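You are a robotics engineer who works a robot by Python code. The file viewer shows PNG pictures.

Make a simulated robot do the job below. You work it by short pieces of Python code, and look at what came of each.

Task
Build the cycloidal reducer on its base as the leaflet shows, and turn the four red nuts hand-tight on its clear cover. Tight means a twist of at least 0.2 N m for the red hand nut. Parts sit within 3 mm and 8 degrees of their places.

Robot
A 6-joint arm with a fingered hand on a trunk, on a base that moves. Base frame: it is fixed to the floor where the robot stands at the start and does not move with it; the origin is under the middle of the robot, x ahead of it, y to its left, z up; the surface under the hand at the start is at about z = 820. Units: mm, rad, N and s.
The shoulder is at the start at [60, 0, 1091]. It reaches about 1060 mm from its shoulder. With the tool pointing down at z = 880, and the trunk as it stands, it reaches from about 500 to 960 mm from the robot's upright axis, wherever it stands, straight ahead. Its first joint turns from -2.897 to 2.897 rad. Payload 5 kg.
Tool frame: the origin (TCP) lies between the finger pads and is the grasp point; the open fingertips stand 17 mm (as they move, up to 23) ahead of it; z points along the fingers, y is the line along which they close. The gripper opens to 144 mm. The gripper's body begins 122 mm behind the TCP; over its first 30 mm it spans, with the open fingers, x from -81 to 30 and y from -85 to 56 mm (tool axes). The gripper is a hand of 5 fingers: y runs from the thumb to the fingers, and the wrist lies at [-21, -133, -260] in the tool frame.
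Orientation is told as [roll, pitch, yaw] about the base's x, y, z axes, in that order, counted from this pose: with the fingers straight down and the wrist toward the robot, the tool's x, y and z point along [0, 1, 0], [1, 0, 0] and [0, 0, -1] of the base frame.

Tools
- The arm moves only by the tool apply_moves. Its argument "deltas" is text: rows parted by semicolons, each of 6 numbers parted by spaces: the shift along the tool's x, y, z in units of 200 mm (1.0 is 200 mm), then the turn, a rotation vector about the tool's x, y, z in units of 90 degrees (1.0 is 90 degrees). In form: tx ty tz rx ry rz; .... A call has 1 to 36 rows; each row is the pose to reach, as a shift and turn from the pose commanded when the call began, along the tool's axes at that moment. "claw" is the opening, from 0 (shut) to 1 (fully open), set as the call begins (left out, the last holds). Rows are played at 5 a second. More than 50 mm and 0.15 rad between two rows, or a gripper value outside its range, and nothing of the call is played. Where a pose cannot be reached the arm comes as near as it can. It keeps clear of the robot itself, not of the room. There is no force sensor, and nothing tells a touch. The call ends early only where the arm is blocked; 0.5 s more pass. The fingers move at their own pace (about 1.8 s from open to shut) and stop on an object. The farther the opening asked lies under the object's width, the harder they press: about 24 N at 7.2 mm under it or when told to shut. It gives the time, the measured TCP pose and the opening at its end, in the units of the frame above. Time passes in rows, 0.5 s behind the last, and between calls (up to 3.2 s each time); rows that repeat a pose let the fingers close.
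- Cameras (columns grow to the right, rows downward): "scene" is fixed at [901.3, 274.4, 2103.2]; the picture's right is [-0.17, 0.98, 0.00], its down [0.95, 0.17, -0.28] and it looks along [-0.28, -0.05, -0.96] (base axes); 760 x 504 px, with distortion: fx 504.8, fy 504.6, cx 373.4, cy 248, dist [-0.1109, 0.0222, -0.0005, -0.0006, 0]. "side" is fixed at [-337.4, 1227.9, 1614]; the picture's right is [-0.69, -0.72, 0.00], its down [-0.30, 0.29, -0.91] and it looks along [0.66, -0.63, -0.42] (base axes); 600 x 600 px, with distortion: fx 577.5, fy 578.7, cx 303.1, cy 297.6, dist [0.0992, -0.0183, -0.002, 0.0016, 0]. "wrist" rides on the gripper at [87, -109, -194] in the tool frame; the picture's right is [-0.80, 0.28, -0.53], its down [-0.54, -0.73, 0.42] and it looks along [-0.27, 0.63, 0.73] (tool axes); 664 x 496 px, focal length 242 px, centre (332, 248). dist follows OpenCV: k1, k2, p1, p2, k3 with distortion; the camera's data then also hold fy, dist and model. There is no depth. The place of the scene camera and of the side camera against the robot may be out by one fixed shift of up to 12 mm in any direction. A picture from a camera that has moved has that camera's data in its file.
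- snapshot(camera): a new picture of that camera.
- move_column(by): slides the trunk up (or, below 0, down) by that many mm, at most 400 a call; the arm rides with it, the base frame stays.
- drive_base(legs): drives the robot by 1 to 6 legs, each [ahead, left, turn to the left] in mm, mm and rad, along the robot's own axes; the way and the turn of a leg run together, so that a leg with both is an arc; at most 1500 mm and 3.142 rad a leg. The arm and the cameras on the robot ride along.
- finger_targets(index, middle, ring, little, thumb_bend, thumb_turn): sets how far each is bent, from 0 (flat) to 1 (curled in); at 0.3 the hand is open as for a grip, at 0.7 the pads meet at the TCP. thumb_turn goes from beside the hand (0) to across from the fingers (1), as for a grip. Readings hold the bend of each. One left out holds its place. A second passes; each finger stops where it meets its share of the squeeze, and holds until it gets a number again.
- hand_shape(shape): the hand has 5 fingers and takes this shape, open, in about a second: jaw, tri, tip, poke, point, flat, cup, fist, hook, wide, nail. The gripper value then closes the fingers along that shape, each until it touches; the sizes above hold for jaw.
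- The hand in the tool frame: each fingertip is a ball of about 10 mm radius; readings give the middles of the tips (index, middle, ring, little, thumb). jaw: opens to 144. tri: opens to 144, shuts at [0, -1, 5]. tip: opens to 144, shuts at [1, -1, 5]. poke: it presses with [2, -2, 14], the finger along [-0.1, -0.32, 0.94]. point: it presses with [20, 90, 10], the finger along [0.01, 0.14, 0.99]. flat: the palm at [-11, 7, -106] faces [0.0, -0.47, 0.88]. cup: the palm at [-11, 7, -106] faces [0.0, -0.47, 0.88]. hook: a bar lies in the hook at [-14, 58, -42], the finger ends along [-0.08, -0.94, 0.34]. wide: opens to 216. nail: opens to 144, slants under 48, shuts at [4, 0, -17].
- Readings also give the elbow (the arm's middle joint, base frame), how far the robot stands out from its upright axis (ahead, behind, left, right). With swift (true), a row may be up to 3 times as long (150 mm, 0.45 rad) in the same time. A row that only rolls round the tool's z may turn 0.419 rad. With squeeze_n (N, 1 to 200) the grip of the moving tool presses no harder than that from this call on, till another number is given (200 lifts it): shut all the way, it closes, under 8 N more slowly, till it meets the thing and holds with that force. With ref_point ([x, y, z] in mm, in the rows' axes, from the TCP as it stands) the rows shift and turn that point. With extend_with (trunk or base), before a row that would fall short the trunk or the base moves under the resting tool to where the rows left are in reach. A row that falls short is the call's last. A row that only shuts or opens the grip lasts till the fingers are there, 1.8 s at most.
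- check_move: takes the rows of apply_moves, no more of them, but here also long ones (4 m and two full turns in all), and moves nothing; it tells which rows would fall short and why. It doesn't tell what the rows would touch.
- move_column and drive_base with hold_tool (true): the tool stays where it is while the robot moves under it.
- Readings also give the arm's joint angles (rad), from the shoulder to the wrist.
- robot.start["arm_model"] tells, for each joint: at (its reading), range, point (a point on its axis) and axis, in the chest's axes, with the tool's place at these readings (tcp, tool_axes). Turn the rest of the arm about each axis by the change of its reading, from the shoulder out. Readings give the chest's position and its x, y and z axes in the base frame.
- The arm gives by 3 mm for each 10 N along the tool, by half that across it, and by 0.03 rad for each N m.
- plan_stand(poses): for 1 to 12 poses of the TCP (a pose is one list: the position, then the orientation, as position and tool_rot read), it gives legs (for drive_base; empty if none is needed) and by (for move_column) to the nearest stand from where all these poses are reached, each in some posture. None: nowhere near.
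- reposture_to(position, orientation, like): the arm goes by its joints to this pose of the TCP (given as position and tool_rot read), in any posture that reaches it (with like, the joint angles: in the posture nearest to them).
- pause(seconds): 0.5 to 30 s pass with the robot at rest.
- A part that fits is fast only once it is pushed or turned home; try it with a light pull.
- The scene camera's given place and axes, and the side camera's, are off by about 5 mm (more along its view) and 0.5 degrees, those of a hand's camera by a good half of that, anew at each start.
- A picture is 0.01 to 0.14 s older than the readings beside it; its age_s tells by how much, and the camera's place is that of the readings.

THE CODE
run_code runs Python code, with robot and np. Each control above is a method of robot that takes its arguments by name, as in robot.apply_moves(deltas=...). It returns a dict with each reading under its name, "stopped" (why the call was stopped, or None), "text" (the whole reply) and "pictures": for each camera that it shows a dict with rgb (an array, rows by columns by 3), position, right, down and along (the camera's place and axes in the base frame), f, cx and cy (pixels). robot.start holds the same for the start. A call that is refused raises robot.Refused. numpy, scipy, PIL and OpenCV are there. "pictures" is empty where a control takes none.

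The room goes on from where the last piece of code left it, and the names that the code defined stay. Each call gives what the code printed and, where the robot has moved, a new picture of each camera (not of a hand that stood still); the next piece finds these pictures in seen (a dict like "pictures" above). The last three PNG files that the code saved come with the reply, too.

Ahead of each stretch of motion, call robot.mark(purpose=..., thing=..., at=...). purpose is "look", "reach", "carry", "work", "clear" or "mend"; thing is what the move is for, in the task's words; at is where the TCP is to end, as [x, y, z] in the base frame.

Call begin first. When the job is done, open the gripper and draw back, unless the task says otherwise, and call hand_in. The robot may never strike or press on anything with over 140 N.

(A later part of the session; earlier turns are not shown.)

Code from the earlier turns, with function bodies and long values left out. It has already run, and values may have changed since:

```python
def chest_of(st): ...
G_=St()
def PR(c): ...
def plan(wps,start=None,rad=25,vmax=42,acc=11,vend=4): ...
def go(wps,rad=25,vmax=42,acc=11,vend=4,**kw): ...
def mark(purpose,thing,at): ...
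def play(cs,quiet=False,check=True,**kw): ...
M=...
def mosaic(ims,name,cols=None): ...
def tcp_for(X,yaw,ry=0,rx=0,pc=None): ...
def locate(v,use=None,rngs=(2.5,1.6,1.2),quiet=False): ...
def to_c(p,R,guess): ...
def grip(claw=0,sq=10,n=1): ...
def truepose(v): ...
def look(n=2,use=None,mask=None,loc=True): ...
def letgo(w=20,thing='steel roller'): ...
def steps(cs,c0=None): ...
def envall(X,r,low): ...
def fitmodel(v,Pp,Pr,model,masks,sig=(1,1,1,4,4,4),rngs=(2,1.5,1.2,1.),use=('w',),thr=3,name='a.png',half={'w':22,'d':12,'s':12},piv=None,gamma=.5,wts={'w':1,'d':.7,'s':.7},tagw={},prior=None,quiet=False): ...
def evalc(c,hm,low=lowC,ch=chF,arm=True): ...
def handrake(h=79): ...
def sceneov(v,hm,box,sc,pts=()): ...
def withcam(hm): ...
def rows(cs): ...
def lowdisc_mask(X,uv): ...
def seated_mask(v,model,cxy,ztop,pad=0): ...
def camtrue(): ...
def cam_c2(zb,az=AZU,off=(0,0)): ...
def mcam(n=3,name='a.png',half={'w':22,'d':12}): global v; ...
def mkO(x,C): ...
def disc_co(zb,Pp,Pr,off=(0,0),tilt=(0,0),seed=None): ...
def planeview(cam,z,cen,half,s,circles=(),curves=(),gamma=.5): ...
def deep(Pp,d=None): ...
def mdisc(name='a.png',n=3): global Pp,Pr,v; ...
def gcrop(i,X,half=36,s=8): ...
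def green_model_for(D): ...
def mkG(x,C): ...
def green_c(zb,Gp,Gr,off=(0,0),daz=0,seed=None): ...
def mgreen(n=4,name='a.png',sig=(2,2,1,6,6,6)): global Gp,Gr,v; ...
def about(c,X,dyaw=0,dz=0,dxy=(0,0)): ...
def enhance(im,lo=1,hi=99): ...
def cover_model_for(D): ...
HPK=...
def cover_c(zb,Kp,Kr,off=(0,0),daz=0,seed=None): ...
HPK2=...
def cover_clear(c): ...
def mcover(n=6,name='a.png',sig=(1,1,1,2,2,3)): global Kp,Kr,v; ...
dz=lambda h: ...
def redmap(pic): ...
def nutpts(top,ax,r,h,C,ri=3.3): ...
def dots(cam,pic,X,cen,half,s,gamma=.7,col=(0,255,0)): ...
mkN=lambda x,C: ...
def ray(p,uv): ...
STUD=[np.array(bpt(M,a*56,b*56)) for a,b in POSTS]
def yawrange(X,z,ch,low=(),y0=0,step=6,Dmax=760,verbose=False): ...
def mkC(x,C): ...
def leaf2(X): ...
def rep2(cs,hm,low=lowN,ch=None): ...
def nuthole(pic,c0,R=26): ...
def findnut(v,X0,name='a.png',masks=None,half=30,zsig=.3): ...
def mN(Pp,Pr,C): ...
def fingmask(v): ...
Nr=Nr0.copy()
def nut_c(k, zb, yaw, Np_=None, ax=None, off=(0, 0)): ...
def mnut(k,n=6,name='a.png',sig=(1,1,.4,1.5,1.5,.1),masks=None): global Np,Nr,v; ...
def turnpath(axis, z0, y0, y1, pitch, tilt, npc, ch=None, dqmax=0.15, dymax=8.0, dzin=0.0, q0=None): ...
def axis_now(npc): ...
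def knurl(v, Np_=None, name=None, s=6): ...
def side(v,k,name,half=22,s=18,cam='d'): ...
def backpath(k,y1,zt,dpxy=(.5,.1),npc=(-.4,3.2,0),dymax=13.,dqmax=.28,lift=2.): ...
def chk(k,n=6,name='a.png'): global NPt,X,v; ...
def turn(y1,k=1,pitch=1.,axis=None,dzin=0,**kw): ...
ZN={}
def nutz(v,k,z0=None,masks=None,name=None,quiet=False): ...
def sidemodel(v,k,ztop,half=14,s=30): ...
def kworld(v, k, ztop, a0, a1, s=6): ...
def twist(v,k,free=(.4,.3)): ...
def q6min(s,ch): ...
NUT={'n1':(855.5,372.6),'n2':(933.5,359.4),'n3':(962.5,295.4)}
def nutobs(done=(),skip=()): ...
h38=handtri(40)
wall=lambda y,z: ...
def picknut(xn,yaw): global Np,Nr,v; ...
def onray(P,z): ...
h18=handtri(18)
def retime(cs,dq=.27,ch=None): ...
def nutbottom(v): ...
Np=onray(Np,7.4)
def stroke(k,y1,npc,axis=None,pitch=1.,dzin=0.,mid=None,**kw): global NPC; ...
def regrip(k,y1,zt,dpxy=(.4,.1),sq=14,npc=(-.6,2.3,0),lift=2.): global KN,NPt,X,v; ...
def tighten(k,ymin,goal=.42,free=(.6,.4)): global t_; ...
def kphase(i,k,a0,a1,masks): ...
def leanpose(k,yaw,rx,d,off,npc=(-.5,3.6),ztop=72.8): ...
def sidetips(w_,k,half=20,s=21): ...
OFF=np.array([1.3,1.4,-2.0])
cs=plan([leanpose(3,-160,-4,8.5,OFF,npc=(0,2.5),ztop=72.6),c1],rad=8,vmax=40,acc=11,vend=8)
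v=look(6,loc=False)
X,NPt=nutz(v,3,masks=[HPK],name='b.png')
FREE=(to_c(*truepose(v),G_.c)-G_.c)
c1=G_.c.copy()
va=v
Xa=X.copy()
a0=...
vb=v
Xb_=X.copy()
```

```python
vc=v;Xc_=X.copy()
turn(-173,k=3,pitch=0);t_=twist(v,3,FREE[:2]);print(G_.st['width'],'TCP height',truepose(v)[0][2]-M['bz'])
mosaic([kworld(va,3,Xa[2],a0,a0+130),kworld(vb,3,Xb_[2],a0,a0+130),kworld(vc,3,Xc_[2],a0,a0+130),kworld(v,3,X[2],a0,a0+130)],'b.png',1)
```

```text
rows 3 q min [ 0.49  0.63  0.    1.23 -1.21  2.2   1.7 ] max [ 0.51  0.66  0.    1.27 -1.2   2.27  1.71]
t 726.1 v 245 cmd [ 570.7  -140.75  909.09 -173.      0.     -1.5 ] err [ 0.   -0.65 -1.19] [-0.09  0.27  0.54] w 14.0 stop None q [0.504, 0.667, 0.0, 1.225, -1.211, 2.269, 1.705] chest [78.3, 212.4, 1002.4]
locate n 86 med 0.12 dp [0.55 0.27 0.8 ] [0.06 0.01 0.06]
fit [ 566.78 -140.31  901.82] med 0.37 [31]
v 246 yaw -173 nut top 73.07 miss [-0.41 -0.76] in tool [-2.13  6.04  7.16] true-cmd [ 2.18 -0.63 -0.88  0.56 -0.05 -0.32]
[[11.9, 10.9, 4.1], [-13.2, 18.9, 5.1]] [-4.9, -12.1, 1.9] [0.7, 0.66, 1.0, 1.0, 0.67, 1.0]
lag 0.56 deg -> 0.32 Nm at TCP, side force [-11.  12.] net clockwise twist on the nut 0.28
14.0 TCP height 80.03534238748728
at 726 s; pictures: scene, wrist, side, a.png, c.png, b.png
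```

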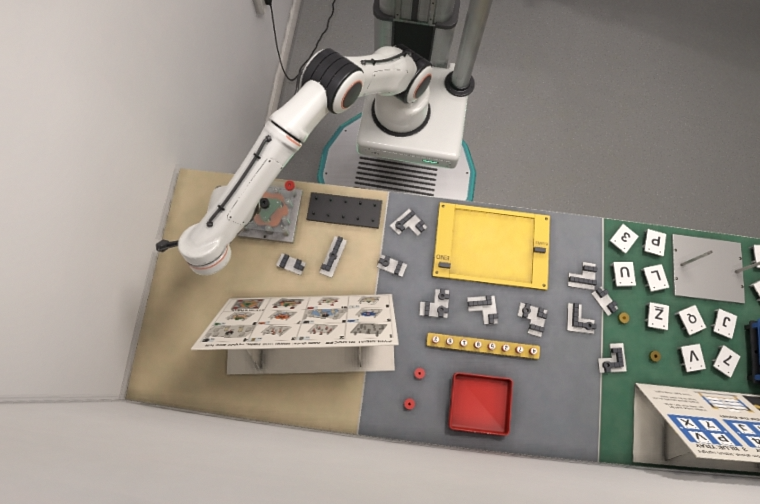

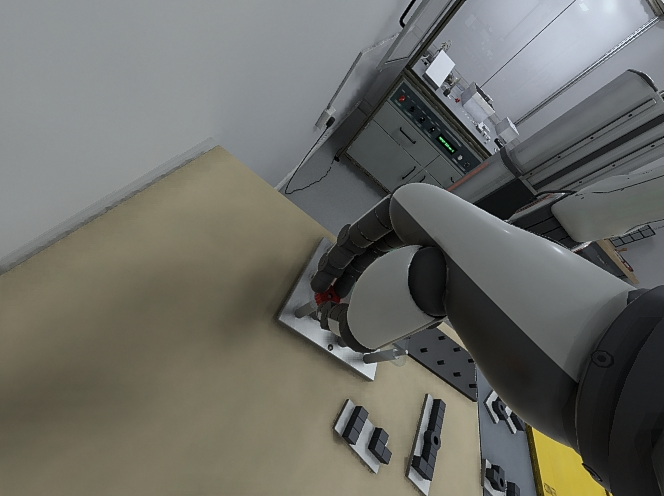

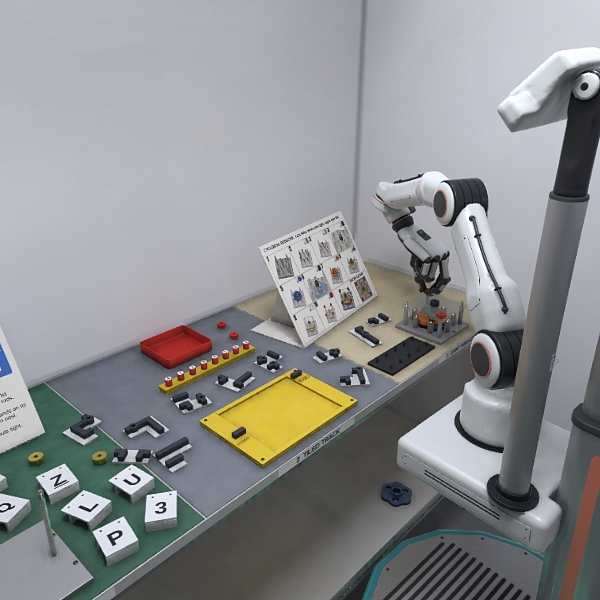

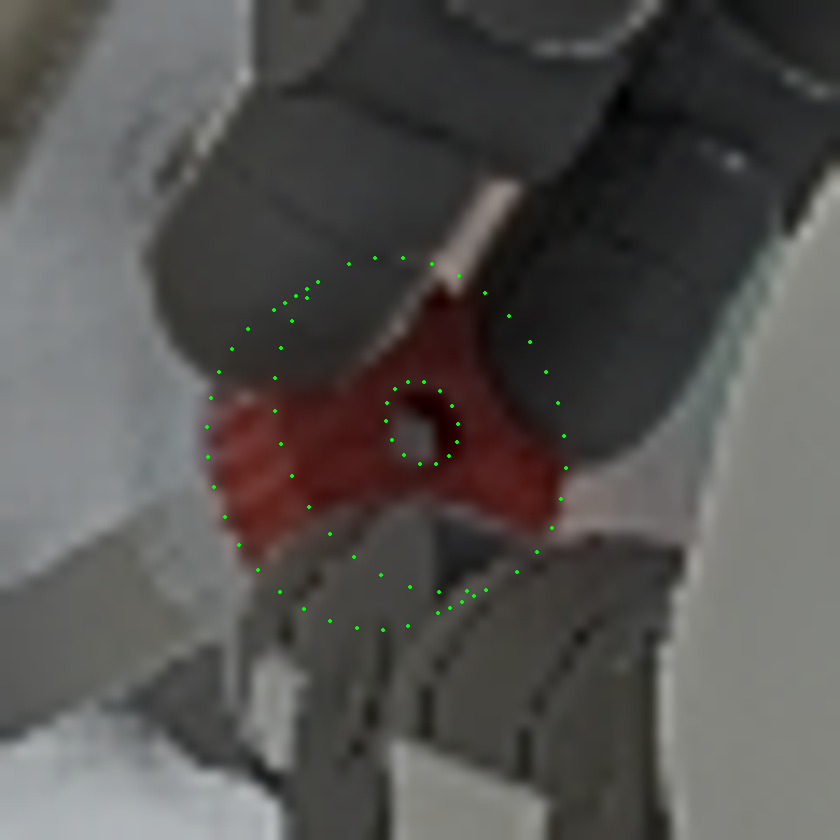

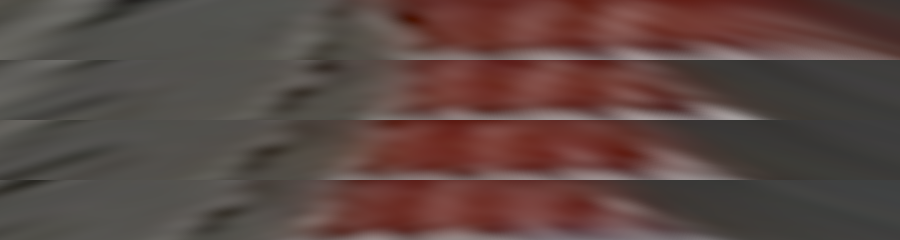

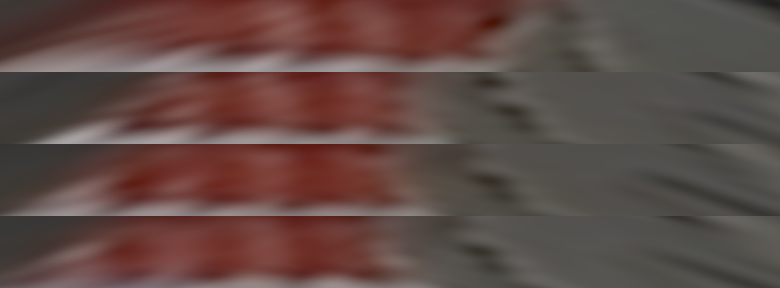

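```python
letgo(38,'red nut')
v=look(5,loc=False);v['mask']=[HPK];locate(v);X,NPt=nutz(v,3,masks=[HPK]);twist(v,3,FREE[:2])
print(NUT);NUT.pop('n3',None)
ch=chest_of(G_.st);low=nutobs((1,3),('n2',))
for y in (-35,-42,-50,-56):
    for z in (838,880,930):
        c=[*NUT['n2'],z,y,0,1.5];e,D,ea=evalc(c,h38,low,ch);print(y,z,e.round(),round(D),np.round(ea))
hv=tcp_for([*NUT['n2'],872],-48,0,1.,pc=np.array([0,2.,0]));c0=G_.c.copy()
cs=plan([c0+[0,0,45,3,0,1],[560,120,965,-115,0,0],[660,440,950,-66,0,0],[880,445,910,-50,0,0],hv+dz(14),hv],rad=[30,150,120,60,12],vmax=42,acc=9,vend=3)
cs=retime(cs);print(len(cs),steps(cs).max(0));Q=rep2(cs,h38,low)
e_=[int(envall(PR(c)[0]+h38[:,:3]@PR(c)[1].T,h38[:,3],low)[0].min()) for c in cs];print(e_)
```

```text
t 727.6 v 246 cmd [ 570.7  -140.75  909.09 -173.      0.     -1.5 ] err [-1.4   0.45 -0.49] [0.03 0.22 0.19] w 39.1 stop None q [0.504, 0.667, 0.0, 1.225, -1.211, 2.272, 1.707] chest [78.0, 212.7, 1002.4]
locate n 75 med 0.11 dp [0.65 0.17 0.28] [0.04 0.01 0.03]
fit [ 566.69 -139.46  900.81] med 0.29 [60]
v 247 yaw -173 nut top 72.68 miss [-0.08 -0.15] in tool [-1.27  5.    7.57] true-cmd [ 1.37  0.66 -0.83  0.22 -0.08 -0.28]
lag 0.22 deg -> 0.13 Nm at TCP, side force [-6.  5.] net clockwise twist on the nut 0.11
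{'n1': (np.float64(855.9853336443249), np.float64(374.2186978964119)), 'n2': (np.float64(932.691099661068), np.float64(361.2053813946671)), 'n3': (962.5, 295.4)}
-35 838 [ 54.  33. 624.  92.  27.   4.] 716 56.0
-35 880 [ 52.  33. 624. 103.  47.  46.] 723 72.0
-35 930 [ 38.  33. 624. 116.  82.  96.] 734 101.0
-42 838 [ 67.  35. 625.  87.  30.   4.] 727 67.0
-42 880 [ 55.  35. 625.  99.  46.  46.] 734 81.0
-42 930 [ 42.  35. 625. 112.  80.  96.] 745 108.0
-50 838 [ 79.  39. 628.  81.  27.   4.] 741 78.0
-50 880 [ 60.  39. 628.  92.  42.  46.] 748 91.0
-50 930 [ 47.  39. 628. 106.  78.  96.] 759 116.0
-56 838 [ 83.  43. 632.  78.  24.   4.] 753 87.0
-56 880 [ 65.  43. 632.  88.  41.  46.] 760 98.0
-56 930 [ 49.  43. 632. 102.  77.  96.] 771 nan
31 [41.34  0.12]
hand [7, 19, 32, 38, 40, 42, 49, 46, 53, 66, 90, 123, 119, 112, 102, 81, 74, 76, 79, 76, 76, 74, 64, 53, 46, 38, 32, 34, 40, 40, 38]
D [671, 672, 668, 657, 640, 617, 593, 571, 552, 537, 526, 521, 521, 526, 536, 548, 561, 575, 592, 613, 635, 655, 677, 703, 722, 733, 738, 740, 742, 742, 741]
arm [178, 187, 197, 201, 202, 204, 208, 213, 218, 222, 225, 227, 231, 239, 248, 260, 273, 280, 284, 279, 267, 251, 231, 209, 187, 161, 135, 114, 99, 90, 87]
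max dq [0.09 0.1  0.   0.15 0.03 0.08 0.09] min [-0.59  0.12  0.    0.72 -1.26  1.42  0.9 ] max [ 0.51  0.99  0.    1.86 -1.02  2.31  1.69]
[152, 162, 171, 173, 170, 167, 164, 157, 150, 143, 135, 127, 119, 112, 102, 81, 74, 76, 79, 76, 76, 74, 64, 59, 65, 71, 67, 62, 58, 60, 62]
at 728 s; pictures: scene, wrist, side
```

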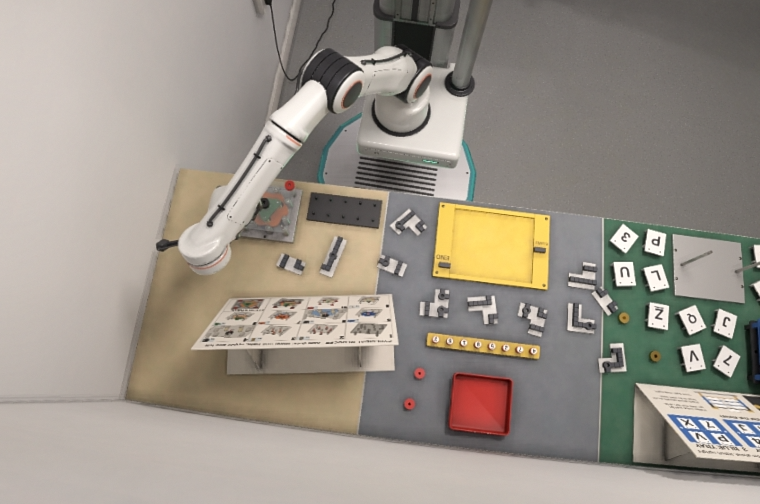

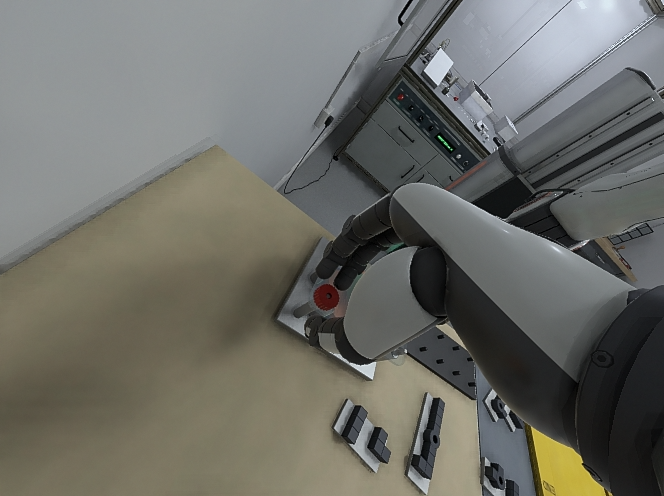

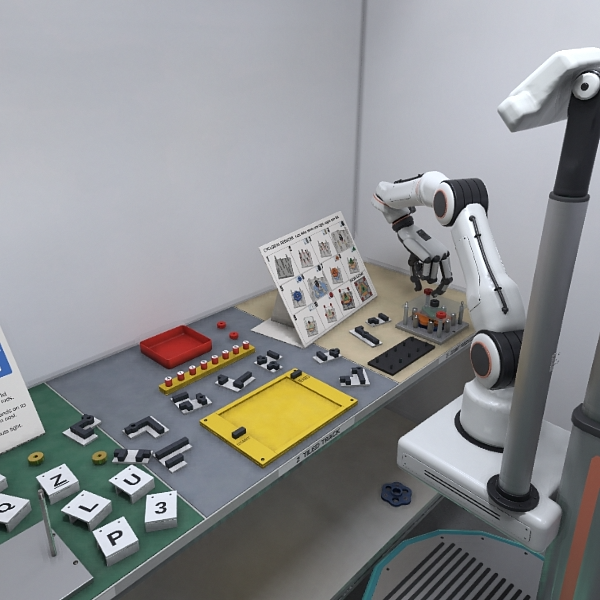

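```python
mark('reach','red nut',[*NUT['n2'],838])
play(cs,claw=37/144)
v=look(6,loc=False);xn=findnut(v,[*NUT['n2'],830.2],name='c.png')
p,R=truepose(v);t=R.T@(xn[:3]-p);assert np.hypot(t[0],t[1]-2)<6
x3=picknut(xn,-48)
```

```text
t 734.9 v 247 cmd [931.35 362.69 872.03 -48.     0.     1.  ] err [-0.25 -0.99 -1.83] [-0.26  0.08 -0.12] w 38.0 stop None q [-0.323, 0.991, 0.0, 0.747, -1.026, 1.417, 0.93] chest [78.6, 215.0, 1003.9]
fit [932.06 360.1  830.2   12.71   9.3 ] med 0.32 [55]
nut in tool [-0.85  3.06 40.49] true-cmd [-0.22 -0.13 -1.3  -0.14 -0.14 -0.14]
t 736.2 v 248 cmd [931.45 361.65 838.9  -48.     0.     1.5 ] err [-0.25 -0.55 -1.6 ] [-0.14 -0.28 -0.13] w 38.3 stop None q [-0.318, 1.004, 0.0, 0.805, -1.009, 1.34, 0.997] chest [78.5, 215.0, 1004.0]
fit [932.36 361.   830.2   12.84   9.36] med 0.39 [60]
nut in tool [0.6  1.27 7.21] true-cmd [-0.3  -0.22 -1.46 -0.07  0.12 -0.33]
t 738.1 v 249 cmd [931.45 361.65 838.9  -48.     0.     1.5 ] err [-0.55 -0.35 -1.8 ] [-0.22 -0.2  -0.13] w 18.0 stop None q [-0.319, 1.004, 0.0, 0.803, -1.009, 1.342, 0.997] chest [78.5, 215.0, 1003.9]
[11.2, 18.2, 5.3] [-0.3, -18.3, 3.7]
fit [933.19 359.99 830.19  12.64   9.81] med 0.32 [37]
nut in tool [0.44 2.96 7.16] true-cmd [-0.47  0.14 -1.49 -0.1   0.09 -0.31]
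[[11.2, 18.2, 5.3], [-13.9, 17.8, 5.1], [-34.7, -9.2, -87.3], [-51.3, -8.9, -95.6], [-0.3, -18.3, 3.7]]
at 738 s; pictures: scene, wrist, side, c.png, b.png, a.png
```

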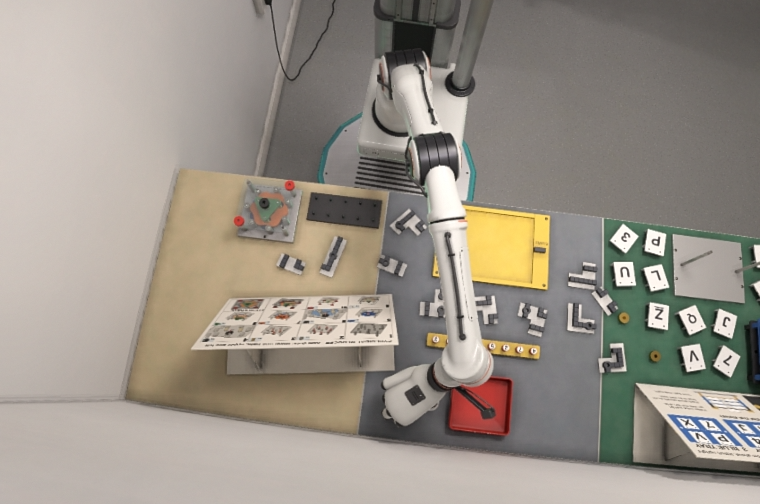

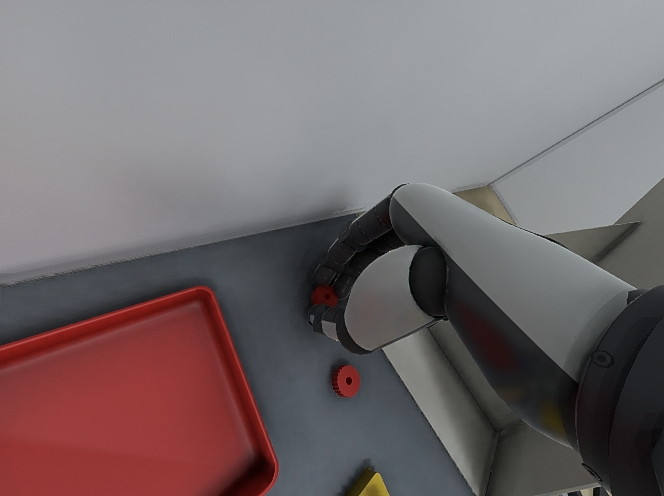

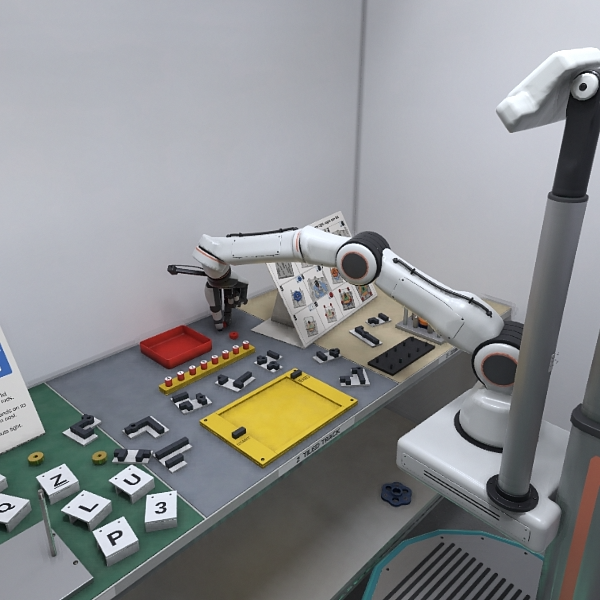

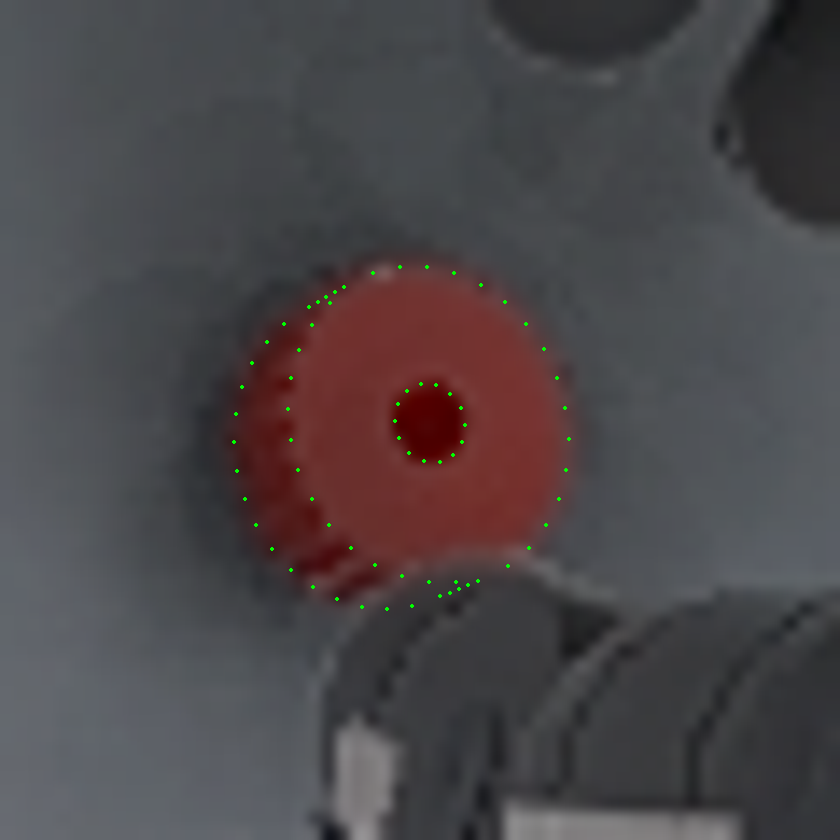

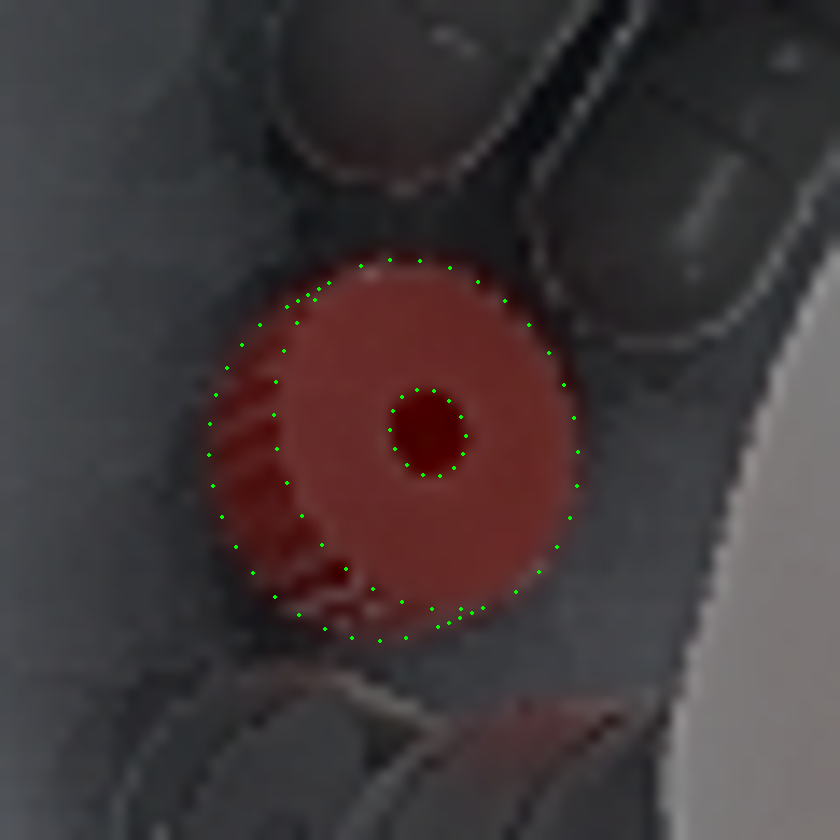

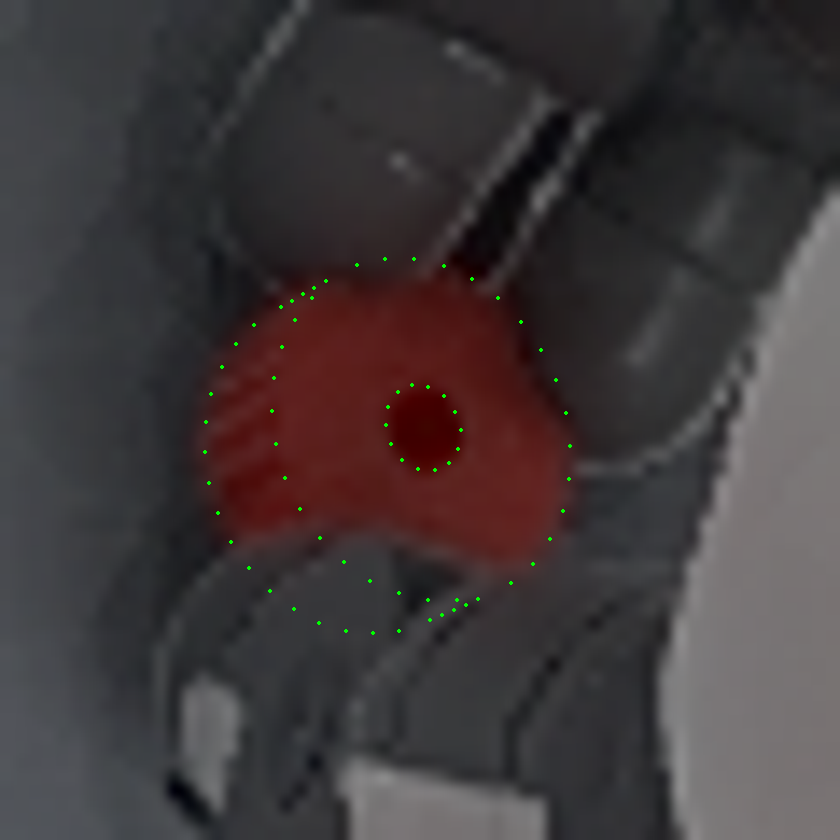

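```python
x_=findnut(v,[*NUT['n1'],830.2],name='b.png',masks=[]);NUT['n1']=tuple(x_[:2])
def liftnut(k):
    global v,Np
    Np=onray(Np,float(np.clip(Np[2]-.4,7.,7.7)));mark('carry','red nut',[*STUD[k],M['bz']+84]);N0=Np.copy()
    c0=G_.c.copy();sh_=np.array([-.1,.15,1,0,0,0]);play([c0+dz(3),c0+dz(9),c0+sh_*17,c0+sh_*26])
    v=look(6,loc=False)
    Np,Nr_=fitmodel(v,Np,Nr,mN,{'w':[HPK2]},sig=(1,1,.2,3,3,.1),rngs=(1.5,1.2,1.),half={'w':24},thr=2,gamma=.6,name='b.png');print(N0,Np,np.degrees(Nr_[:2,2]),G_.st['width'])
    assert np.linalg.norm(Np-N0)<1.2 and G_.st['width']>11
liftnut(0);NUT.pop('n2');low=nutobs((1,3));ch=chest_of(G_.st)
print(yawrange(STUD[0],911,ch,step=2,Dmax=750))
cE=nut_c(0,84,81)
cs=plan([[900,410,905,-48,0,1.3],[665,460,950,-25,0,1.3],[590,200,965,35,0,1.3],cE+dz(20),cE],rad=[40,130,100,18],vmax=38,acc=8,vend=3)
cs=retime(cs,.29);print(len(cs),steps(cs).max(0));Q=rep2(cs,h18,low);e_=[int(envall(PR(c)[0]+h18[:,:3]@PR(c)[1].T,h18[:,3],low)[0].min()) for c in cs];print(e_)
assert min(e_)>35 and len(cs)<=36
play(cs)
Xb=mnut(0,sig=(1,1,.15,1.5,1.5,.1))
```

```text
fit [855.99 374.02 830.2   12.66   9.25] med 0.33 [69]
nut in tool [-47.66 -59.03   8.35] true-cmd [-0.47  0.14 -1.49 -0.1   0.09 -0.31]
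t 739.3 v 250 cmd [928.85 365.55 864.9  -48.     0.     1.5 ] err [0.55 0.25 0.5 ] [-0.14 -0.28 -0.13] w 18.0 stop None q [-0.325, 0.984, 0.0, 0.771, -1.016, 1.396, 0.949] chest [78.5, 215.0, 1003.9]
fit x [ 0.11  0.04 -0.    0.84  1.42 -0.  ] sd [0.16 0.21 0.2  2.22 1.55 0.1 ] n [41] cost 0.17
[0.51 2.87 7.  ] [0.61 2.91 7.  ] [1.32 0.34] 18.0
[83, 'q7', -247, '']
34 [36.31  0.11]
hand [38, 32, 31, 39, 47, 40, 40, 51, 61, 67, 72, 74, 74, 73, 69, 65, 65, 69, 75, 82, 90, 98, 107, 114, 116, 89, 66, 53, 43, 40, 39, 35, 25, 20]
D [737, 736, 733, 722, 701, 671, 639, 612, 584, 558, 534, 512, 490, 470, 453, 440, 430, 424, 421, 420, 422, 429, 441, 457, 477, 500, 524, 546, 566, 581, 593, 599, 599, 597]
arm [92, 105, 123, 144, 162, 182, 207, 231, 253, 270, 283, 292, 300, 305, 308, 311, 315, 320, 326, 332, 338, 343, 345, 346, 346, 317, 281, 250, 226, 206, 191, 182, 178, 178]
max dq [0.1  0.12 0.   0.18 0.19 0.14 0.29] min [-0.53 -0.2   0.    0.77 -1.03  0.6  -2.85] max [0.72 0.98 0.   2.2  0.4  1.91 1.1 ]
[65, 65, 65, 61, 52, 40, 40, 51, 61, 67, 72, 74, 74, 73, 69, 65, 65, 69, 75, 82, 90, 98, 107, 114, 120, 127, 134, 141, 147, 152, 156, 157, 153, 151]
t 747.1 v 251 cmd [561.72 -30.29 932.22  81.     0.09   1.19] err [ 0.38  1.49 -1.62] [ 0.27  0.33 -0.28] w 16.9 stop None q [0.717, 0.394, 0.0, 1.567, -0.084, 1.883, -2.836] chest [77.6, 212.5, 1001.8]
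fit x [-0.18 -0.45  0.02 -0.14 -0.48  0.  ] sd [0.12 0.16 0.15 1.23 1.   0.1 ] n [41] cost 0.14
locate n 451 med 0.14 dp [ 0.72 -0.11 -0.2 ] [-0.02 -0.03  0.  ]
Np [0.43 2.46 7.01] fit axis [-0.57  1.32] bottom-stud [1.54 0.1 ] top-stud [1.6  0.07] zb 83.0 tilt [-0.27  0.13] true-cmd [ 1.51  0.53 -0.98 -0.27  0.29 -0.09]
at 747 s; pictures: scene, wrist, side, b.png, a.png
```

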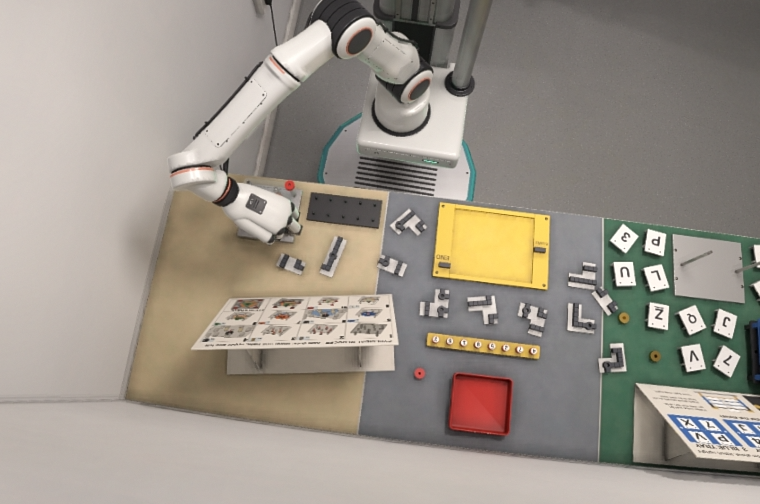

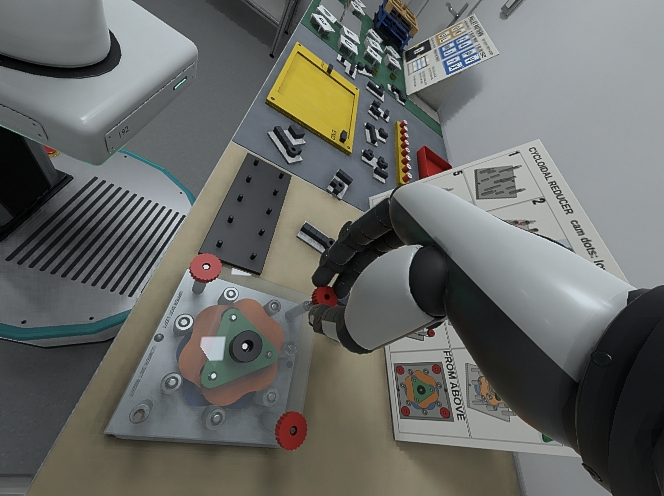

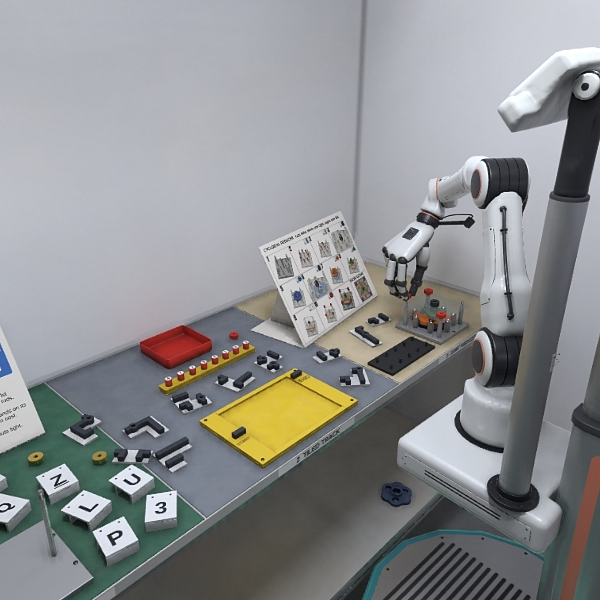

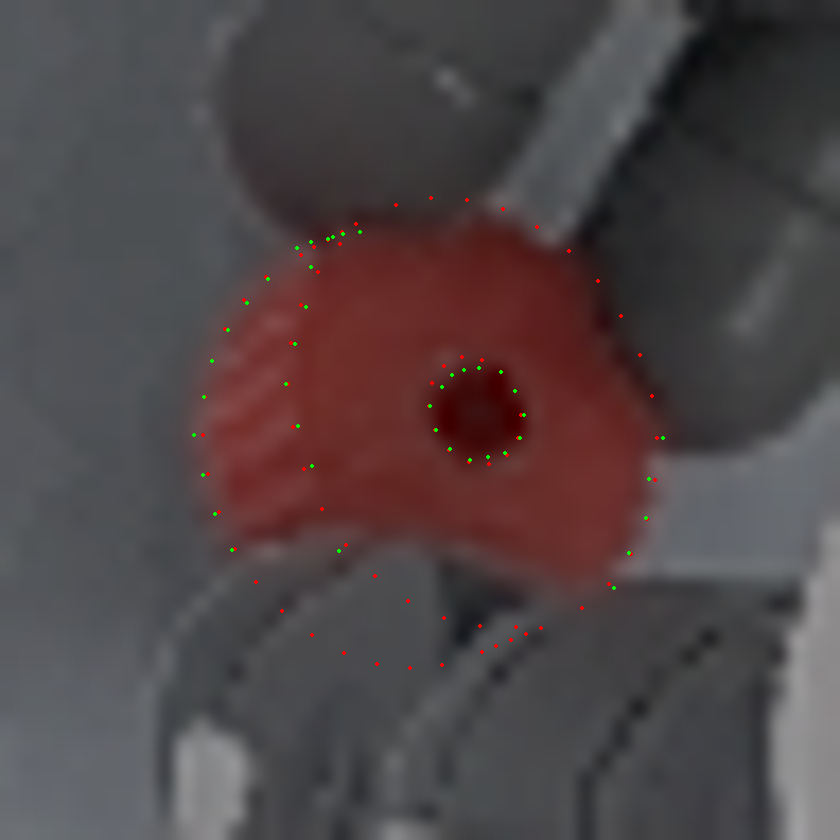

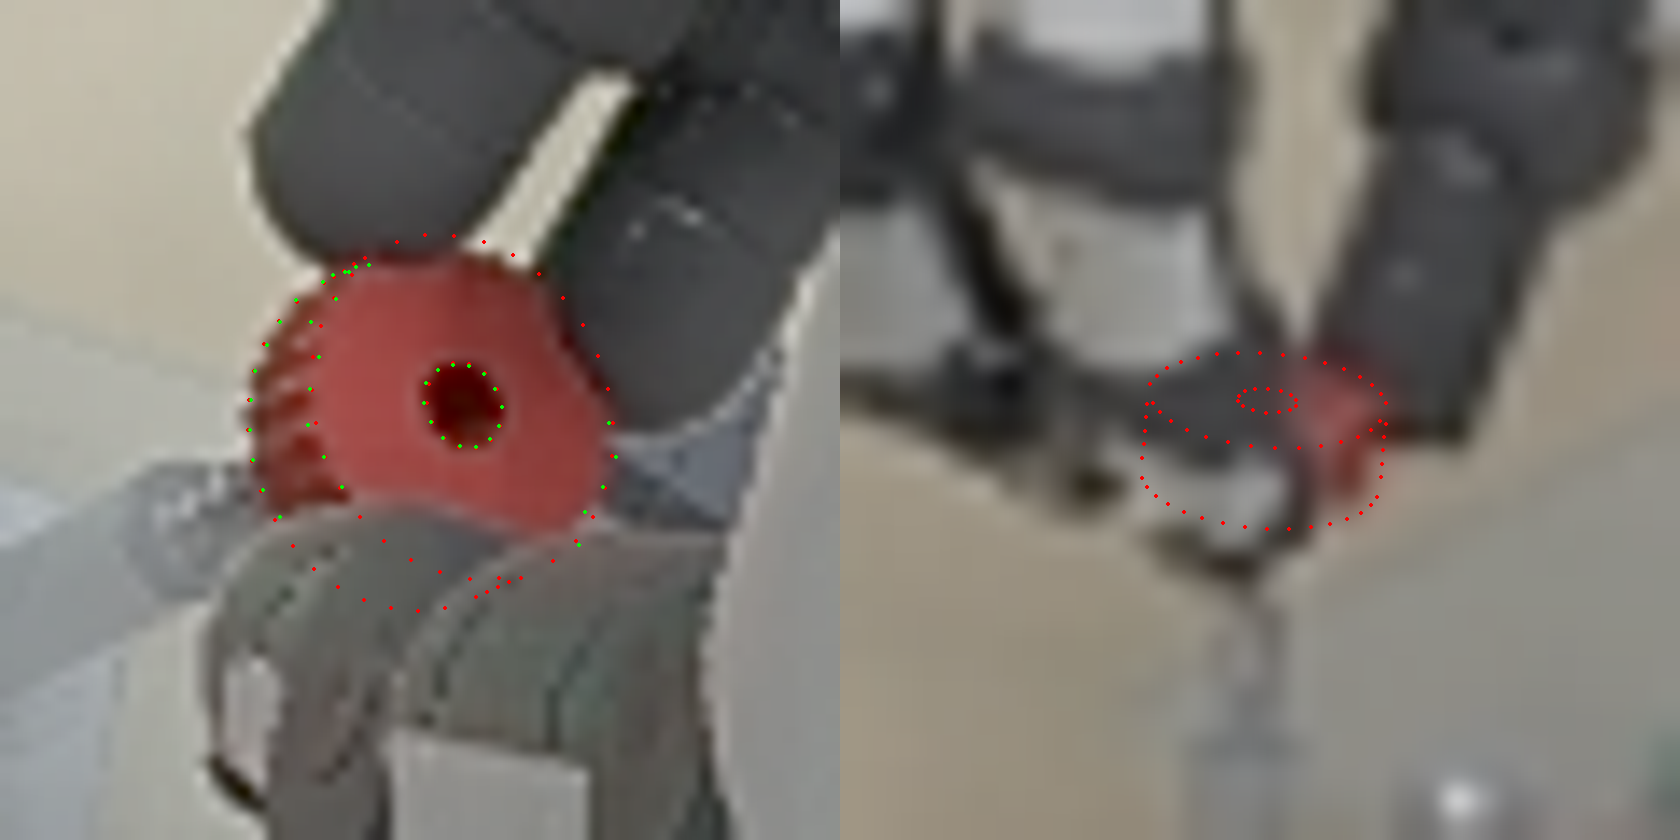

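```python
import inspect
d=np.r_[STUD[0]-Xb[:2],M['bz']+72.8-Xb[2],0,0,0]
mark('carry','red nut',G_.c+d)
go([G_.c+d*[1,1,.6,0,0,0],G_.c+d],vmax=11,acc=4,vend=2,rad=5)
Xb=mnut(0,sig=(1,1,.15,1.5,1.5,.1))
```

```text
t 748.0 v 252 cmd [560.18 -30.39 922.    81.     0.09   1.19] err [ 0.12  0.99 -1.5 ] [ 0.28  0.38 -0.28] w 16.8 stop None q [0.721, 0.4, 0.0, 1.587, -0.072, 1.855, -2.836] chest [77.6, 212.4, 1001.8]
fit x [ 0.04 -0.06  0.01  0.11 -0.19  0.  ] sd [0.12 0.16 0.15 1.24 1.03 0.1 ] n [40] cost 0.15
locate n 471 med 0.16 dp [0.65 0.35 0.72] [-0.02 -0.04  0.01]
Np [0.47 2.4  7.03] fit axis [-0.28  1.07] bottom-stud [-0.56  0.27] top-stud [-0.48  0.23] zb 72.7 tilt [-0.33  0.18] true-cmd [ 1.03  0.84 -1.03 -0.28  0.36 -0.13]
at 748 s; pictures: scene, wrist, side, a.png
```

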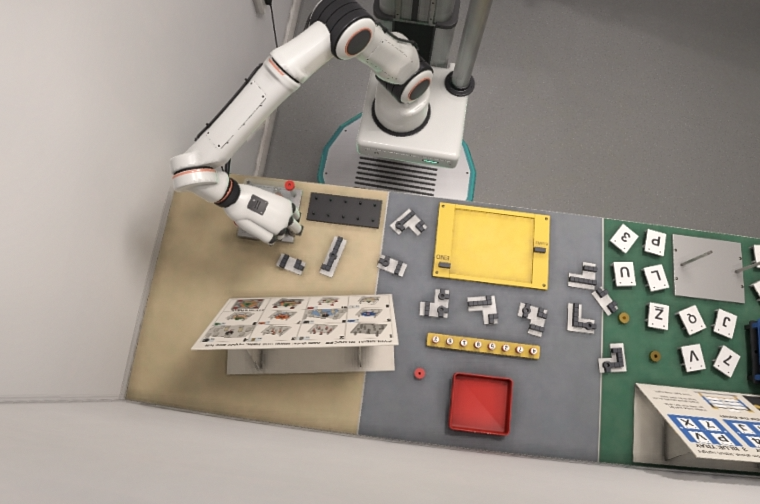

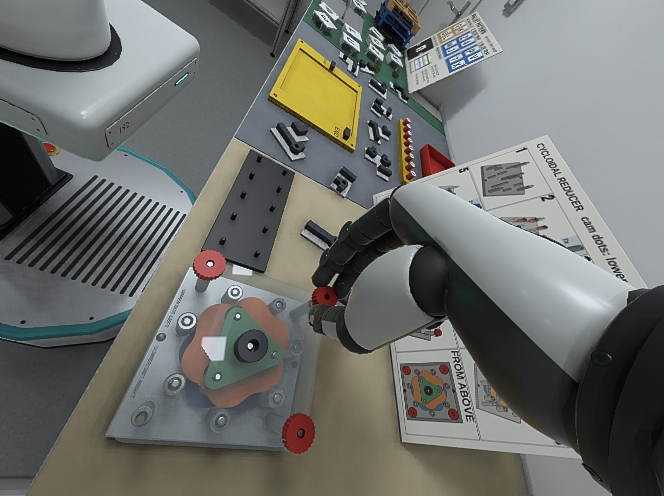

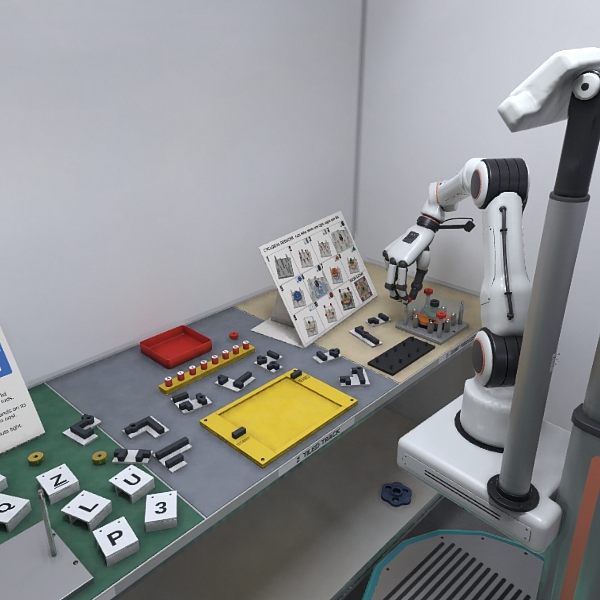

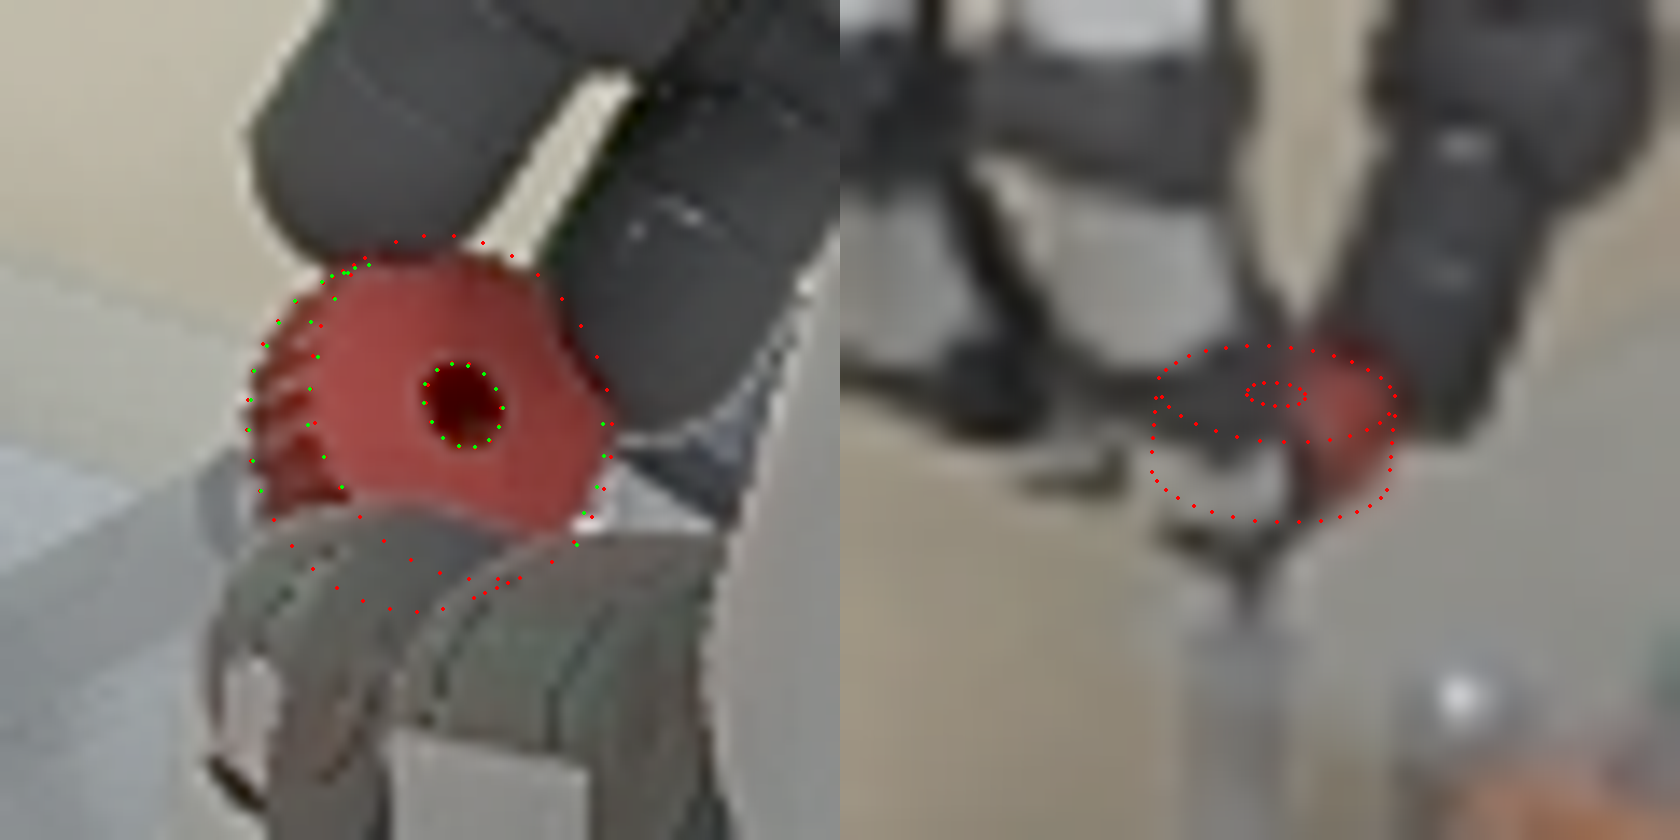

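```python
d=np.r_[(STUD[0]-Xb[:2])*.85,-5.5,0,0,0]
mark('carry','red nut',G_.c+d)
c0=G_.c.copy()
play([c0+d*[1,1,.15,0,0,0],c0+d*[1,1,.5,0,0,0],c0+d*[1,1,.85,0,0,0],c0+d])
Xb=mnut(0,sig=(1,1,.3,1.5,1.5,.1))
ZN[0]=Xb[2]+13;X,NPt=nutz(v,0)
```

```text
t 749.2 v 253 cmd [560.66 -30.62 916.5   81.     0.09   1.19] err [ 0.04  0.52 -0.6 ] [ 0.27  0.33 -0.28] w 17.2 stop None q [0.721, 0.408, 0.0, 1.59, -0.065, 1.843, -2.834] chest [77.6, 212.4, 1001.8]
fit x [ 0.11  0.18  0.    0.35 -0.3   0.  ] sd [0.15 0.21 0.29 1.22 0.96 0.1 ] n [42] cost 0.14
locate n 463 med 0.15 dp [ 0.79  0.37 -0.  ] [-0.04 -0.09  0.07]
Np [0.58 2.58 7.03] fit axis [-0.4   0.83] bottom-stud [ 0.05 -0.37] top-stud [ 0.12 -0.42] zb 66.9 tilt [-0.29  0.18] true-cmd [ 1.23  0.23 -1.4  -0.27  0.32 -0.13]
fit [561.74 -27.79 907.81] med 0.3 [42]
v 254 yaw 81 nut top 79.54 miss [ 0.26 -0.28] in tool [0.47 2.74 7.35] true-cmd [ 1.23  0.23 -1.4  -0.27  0.32 -0.13]
at 749 s; pictures: scene, wrist, side, a.png
```

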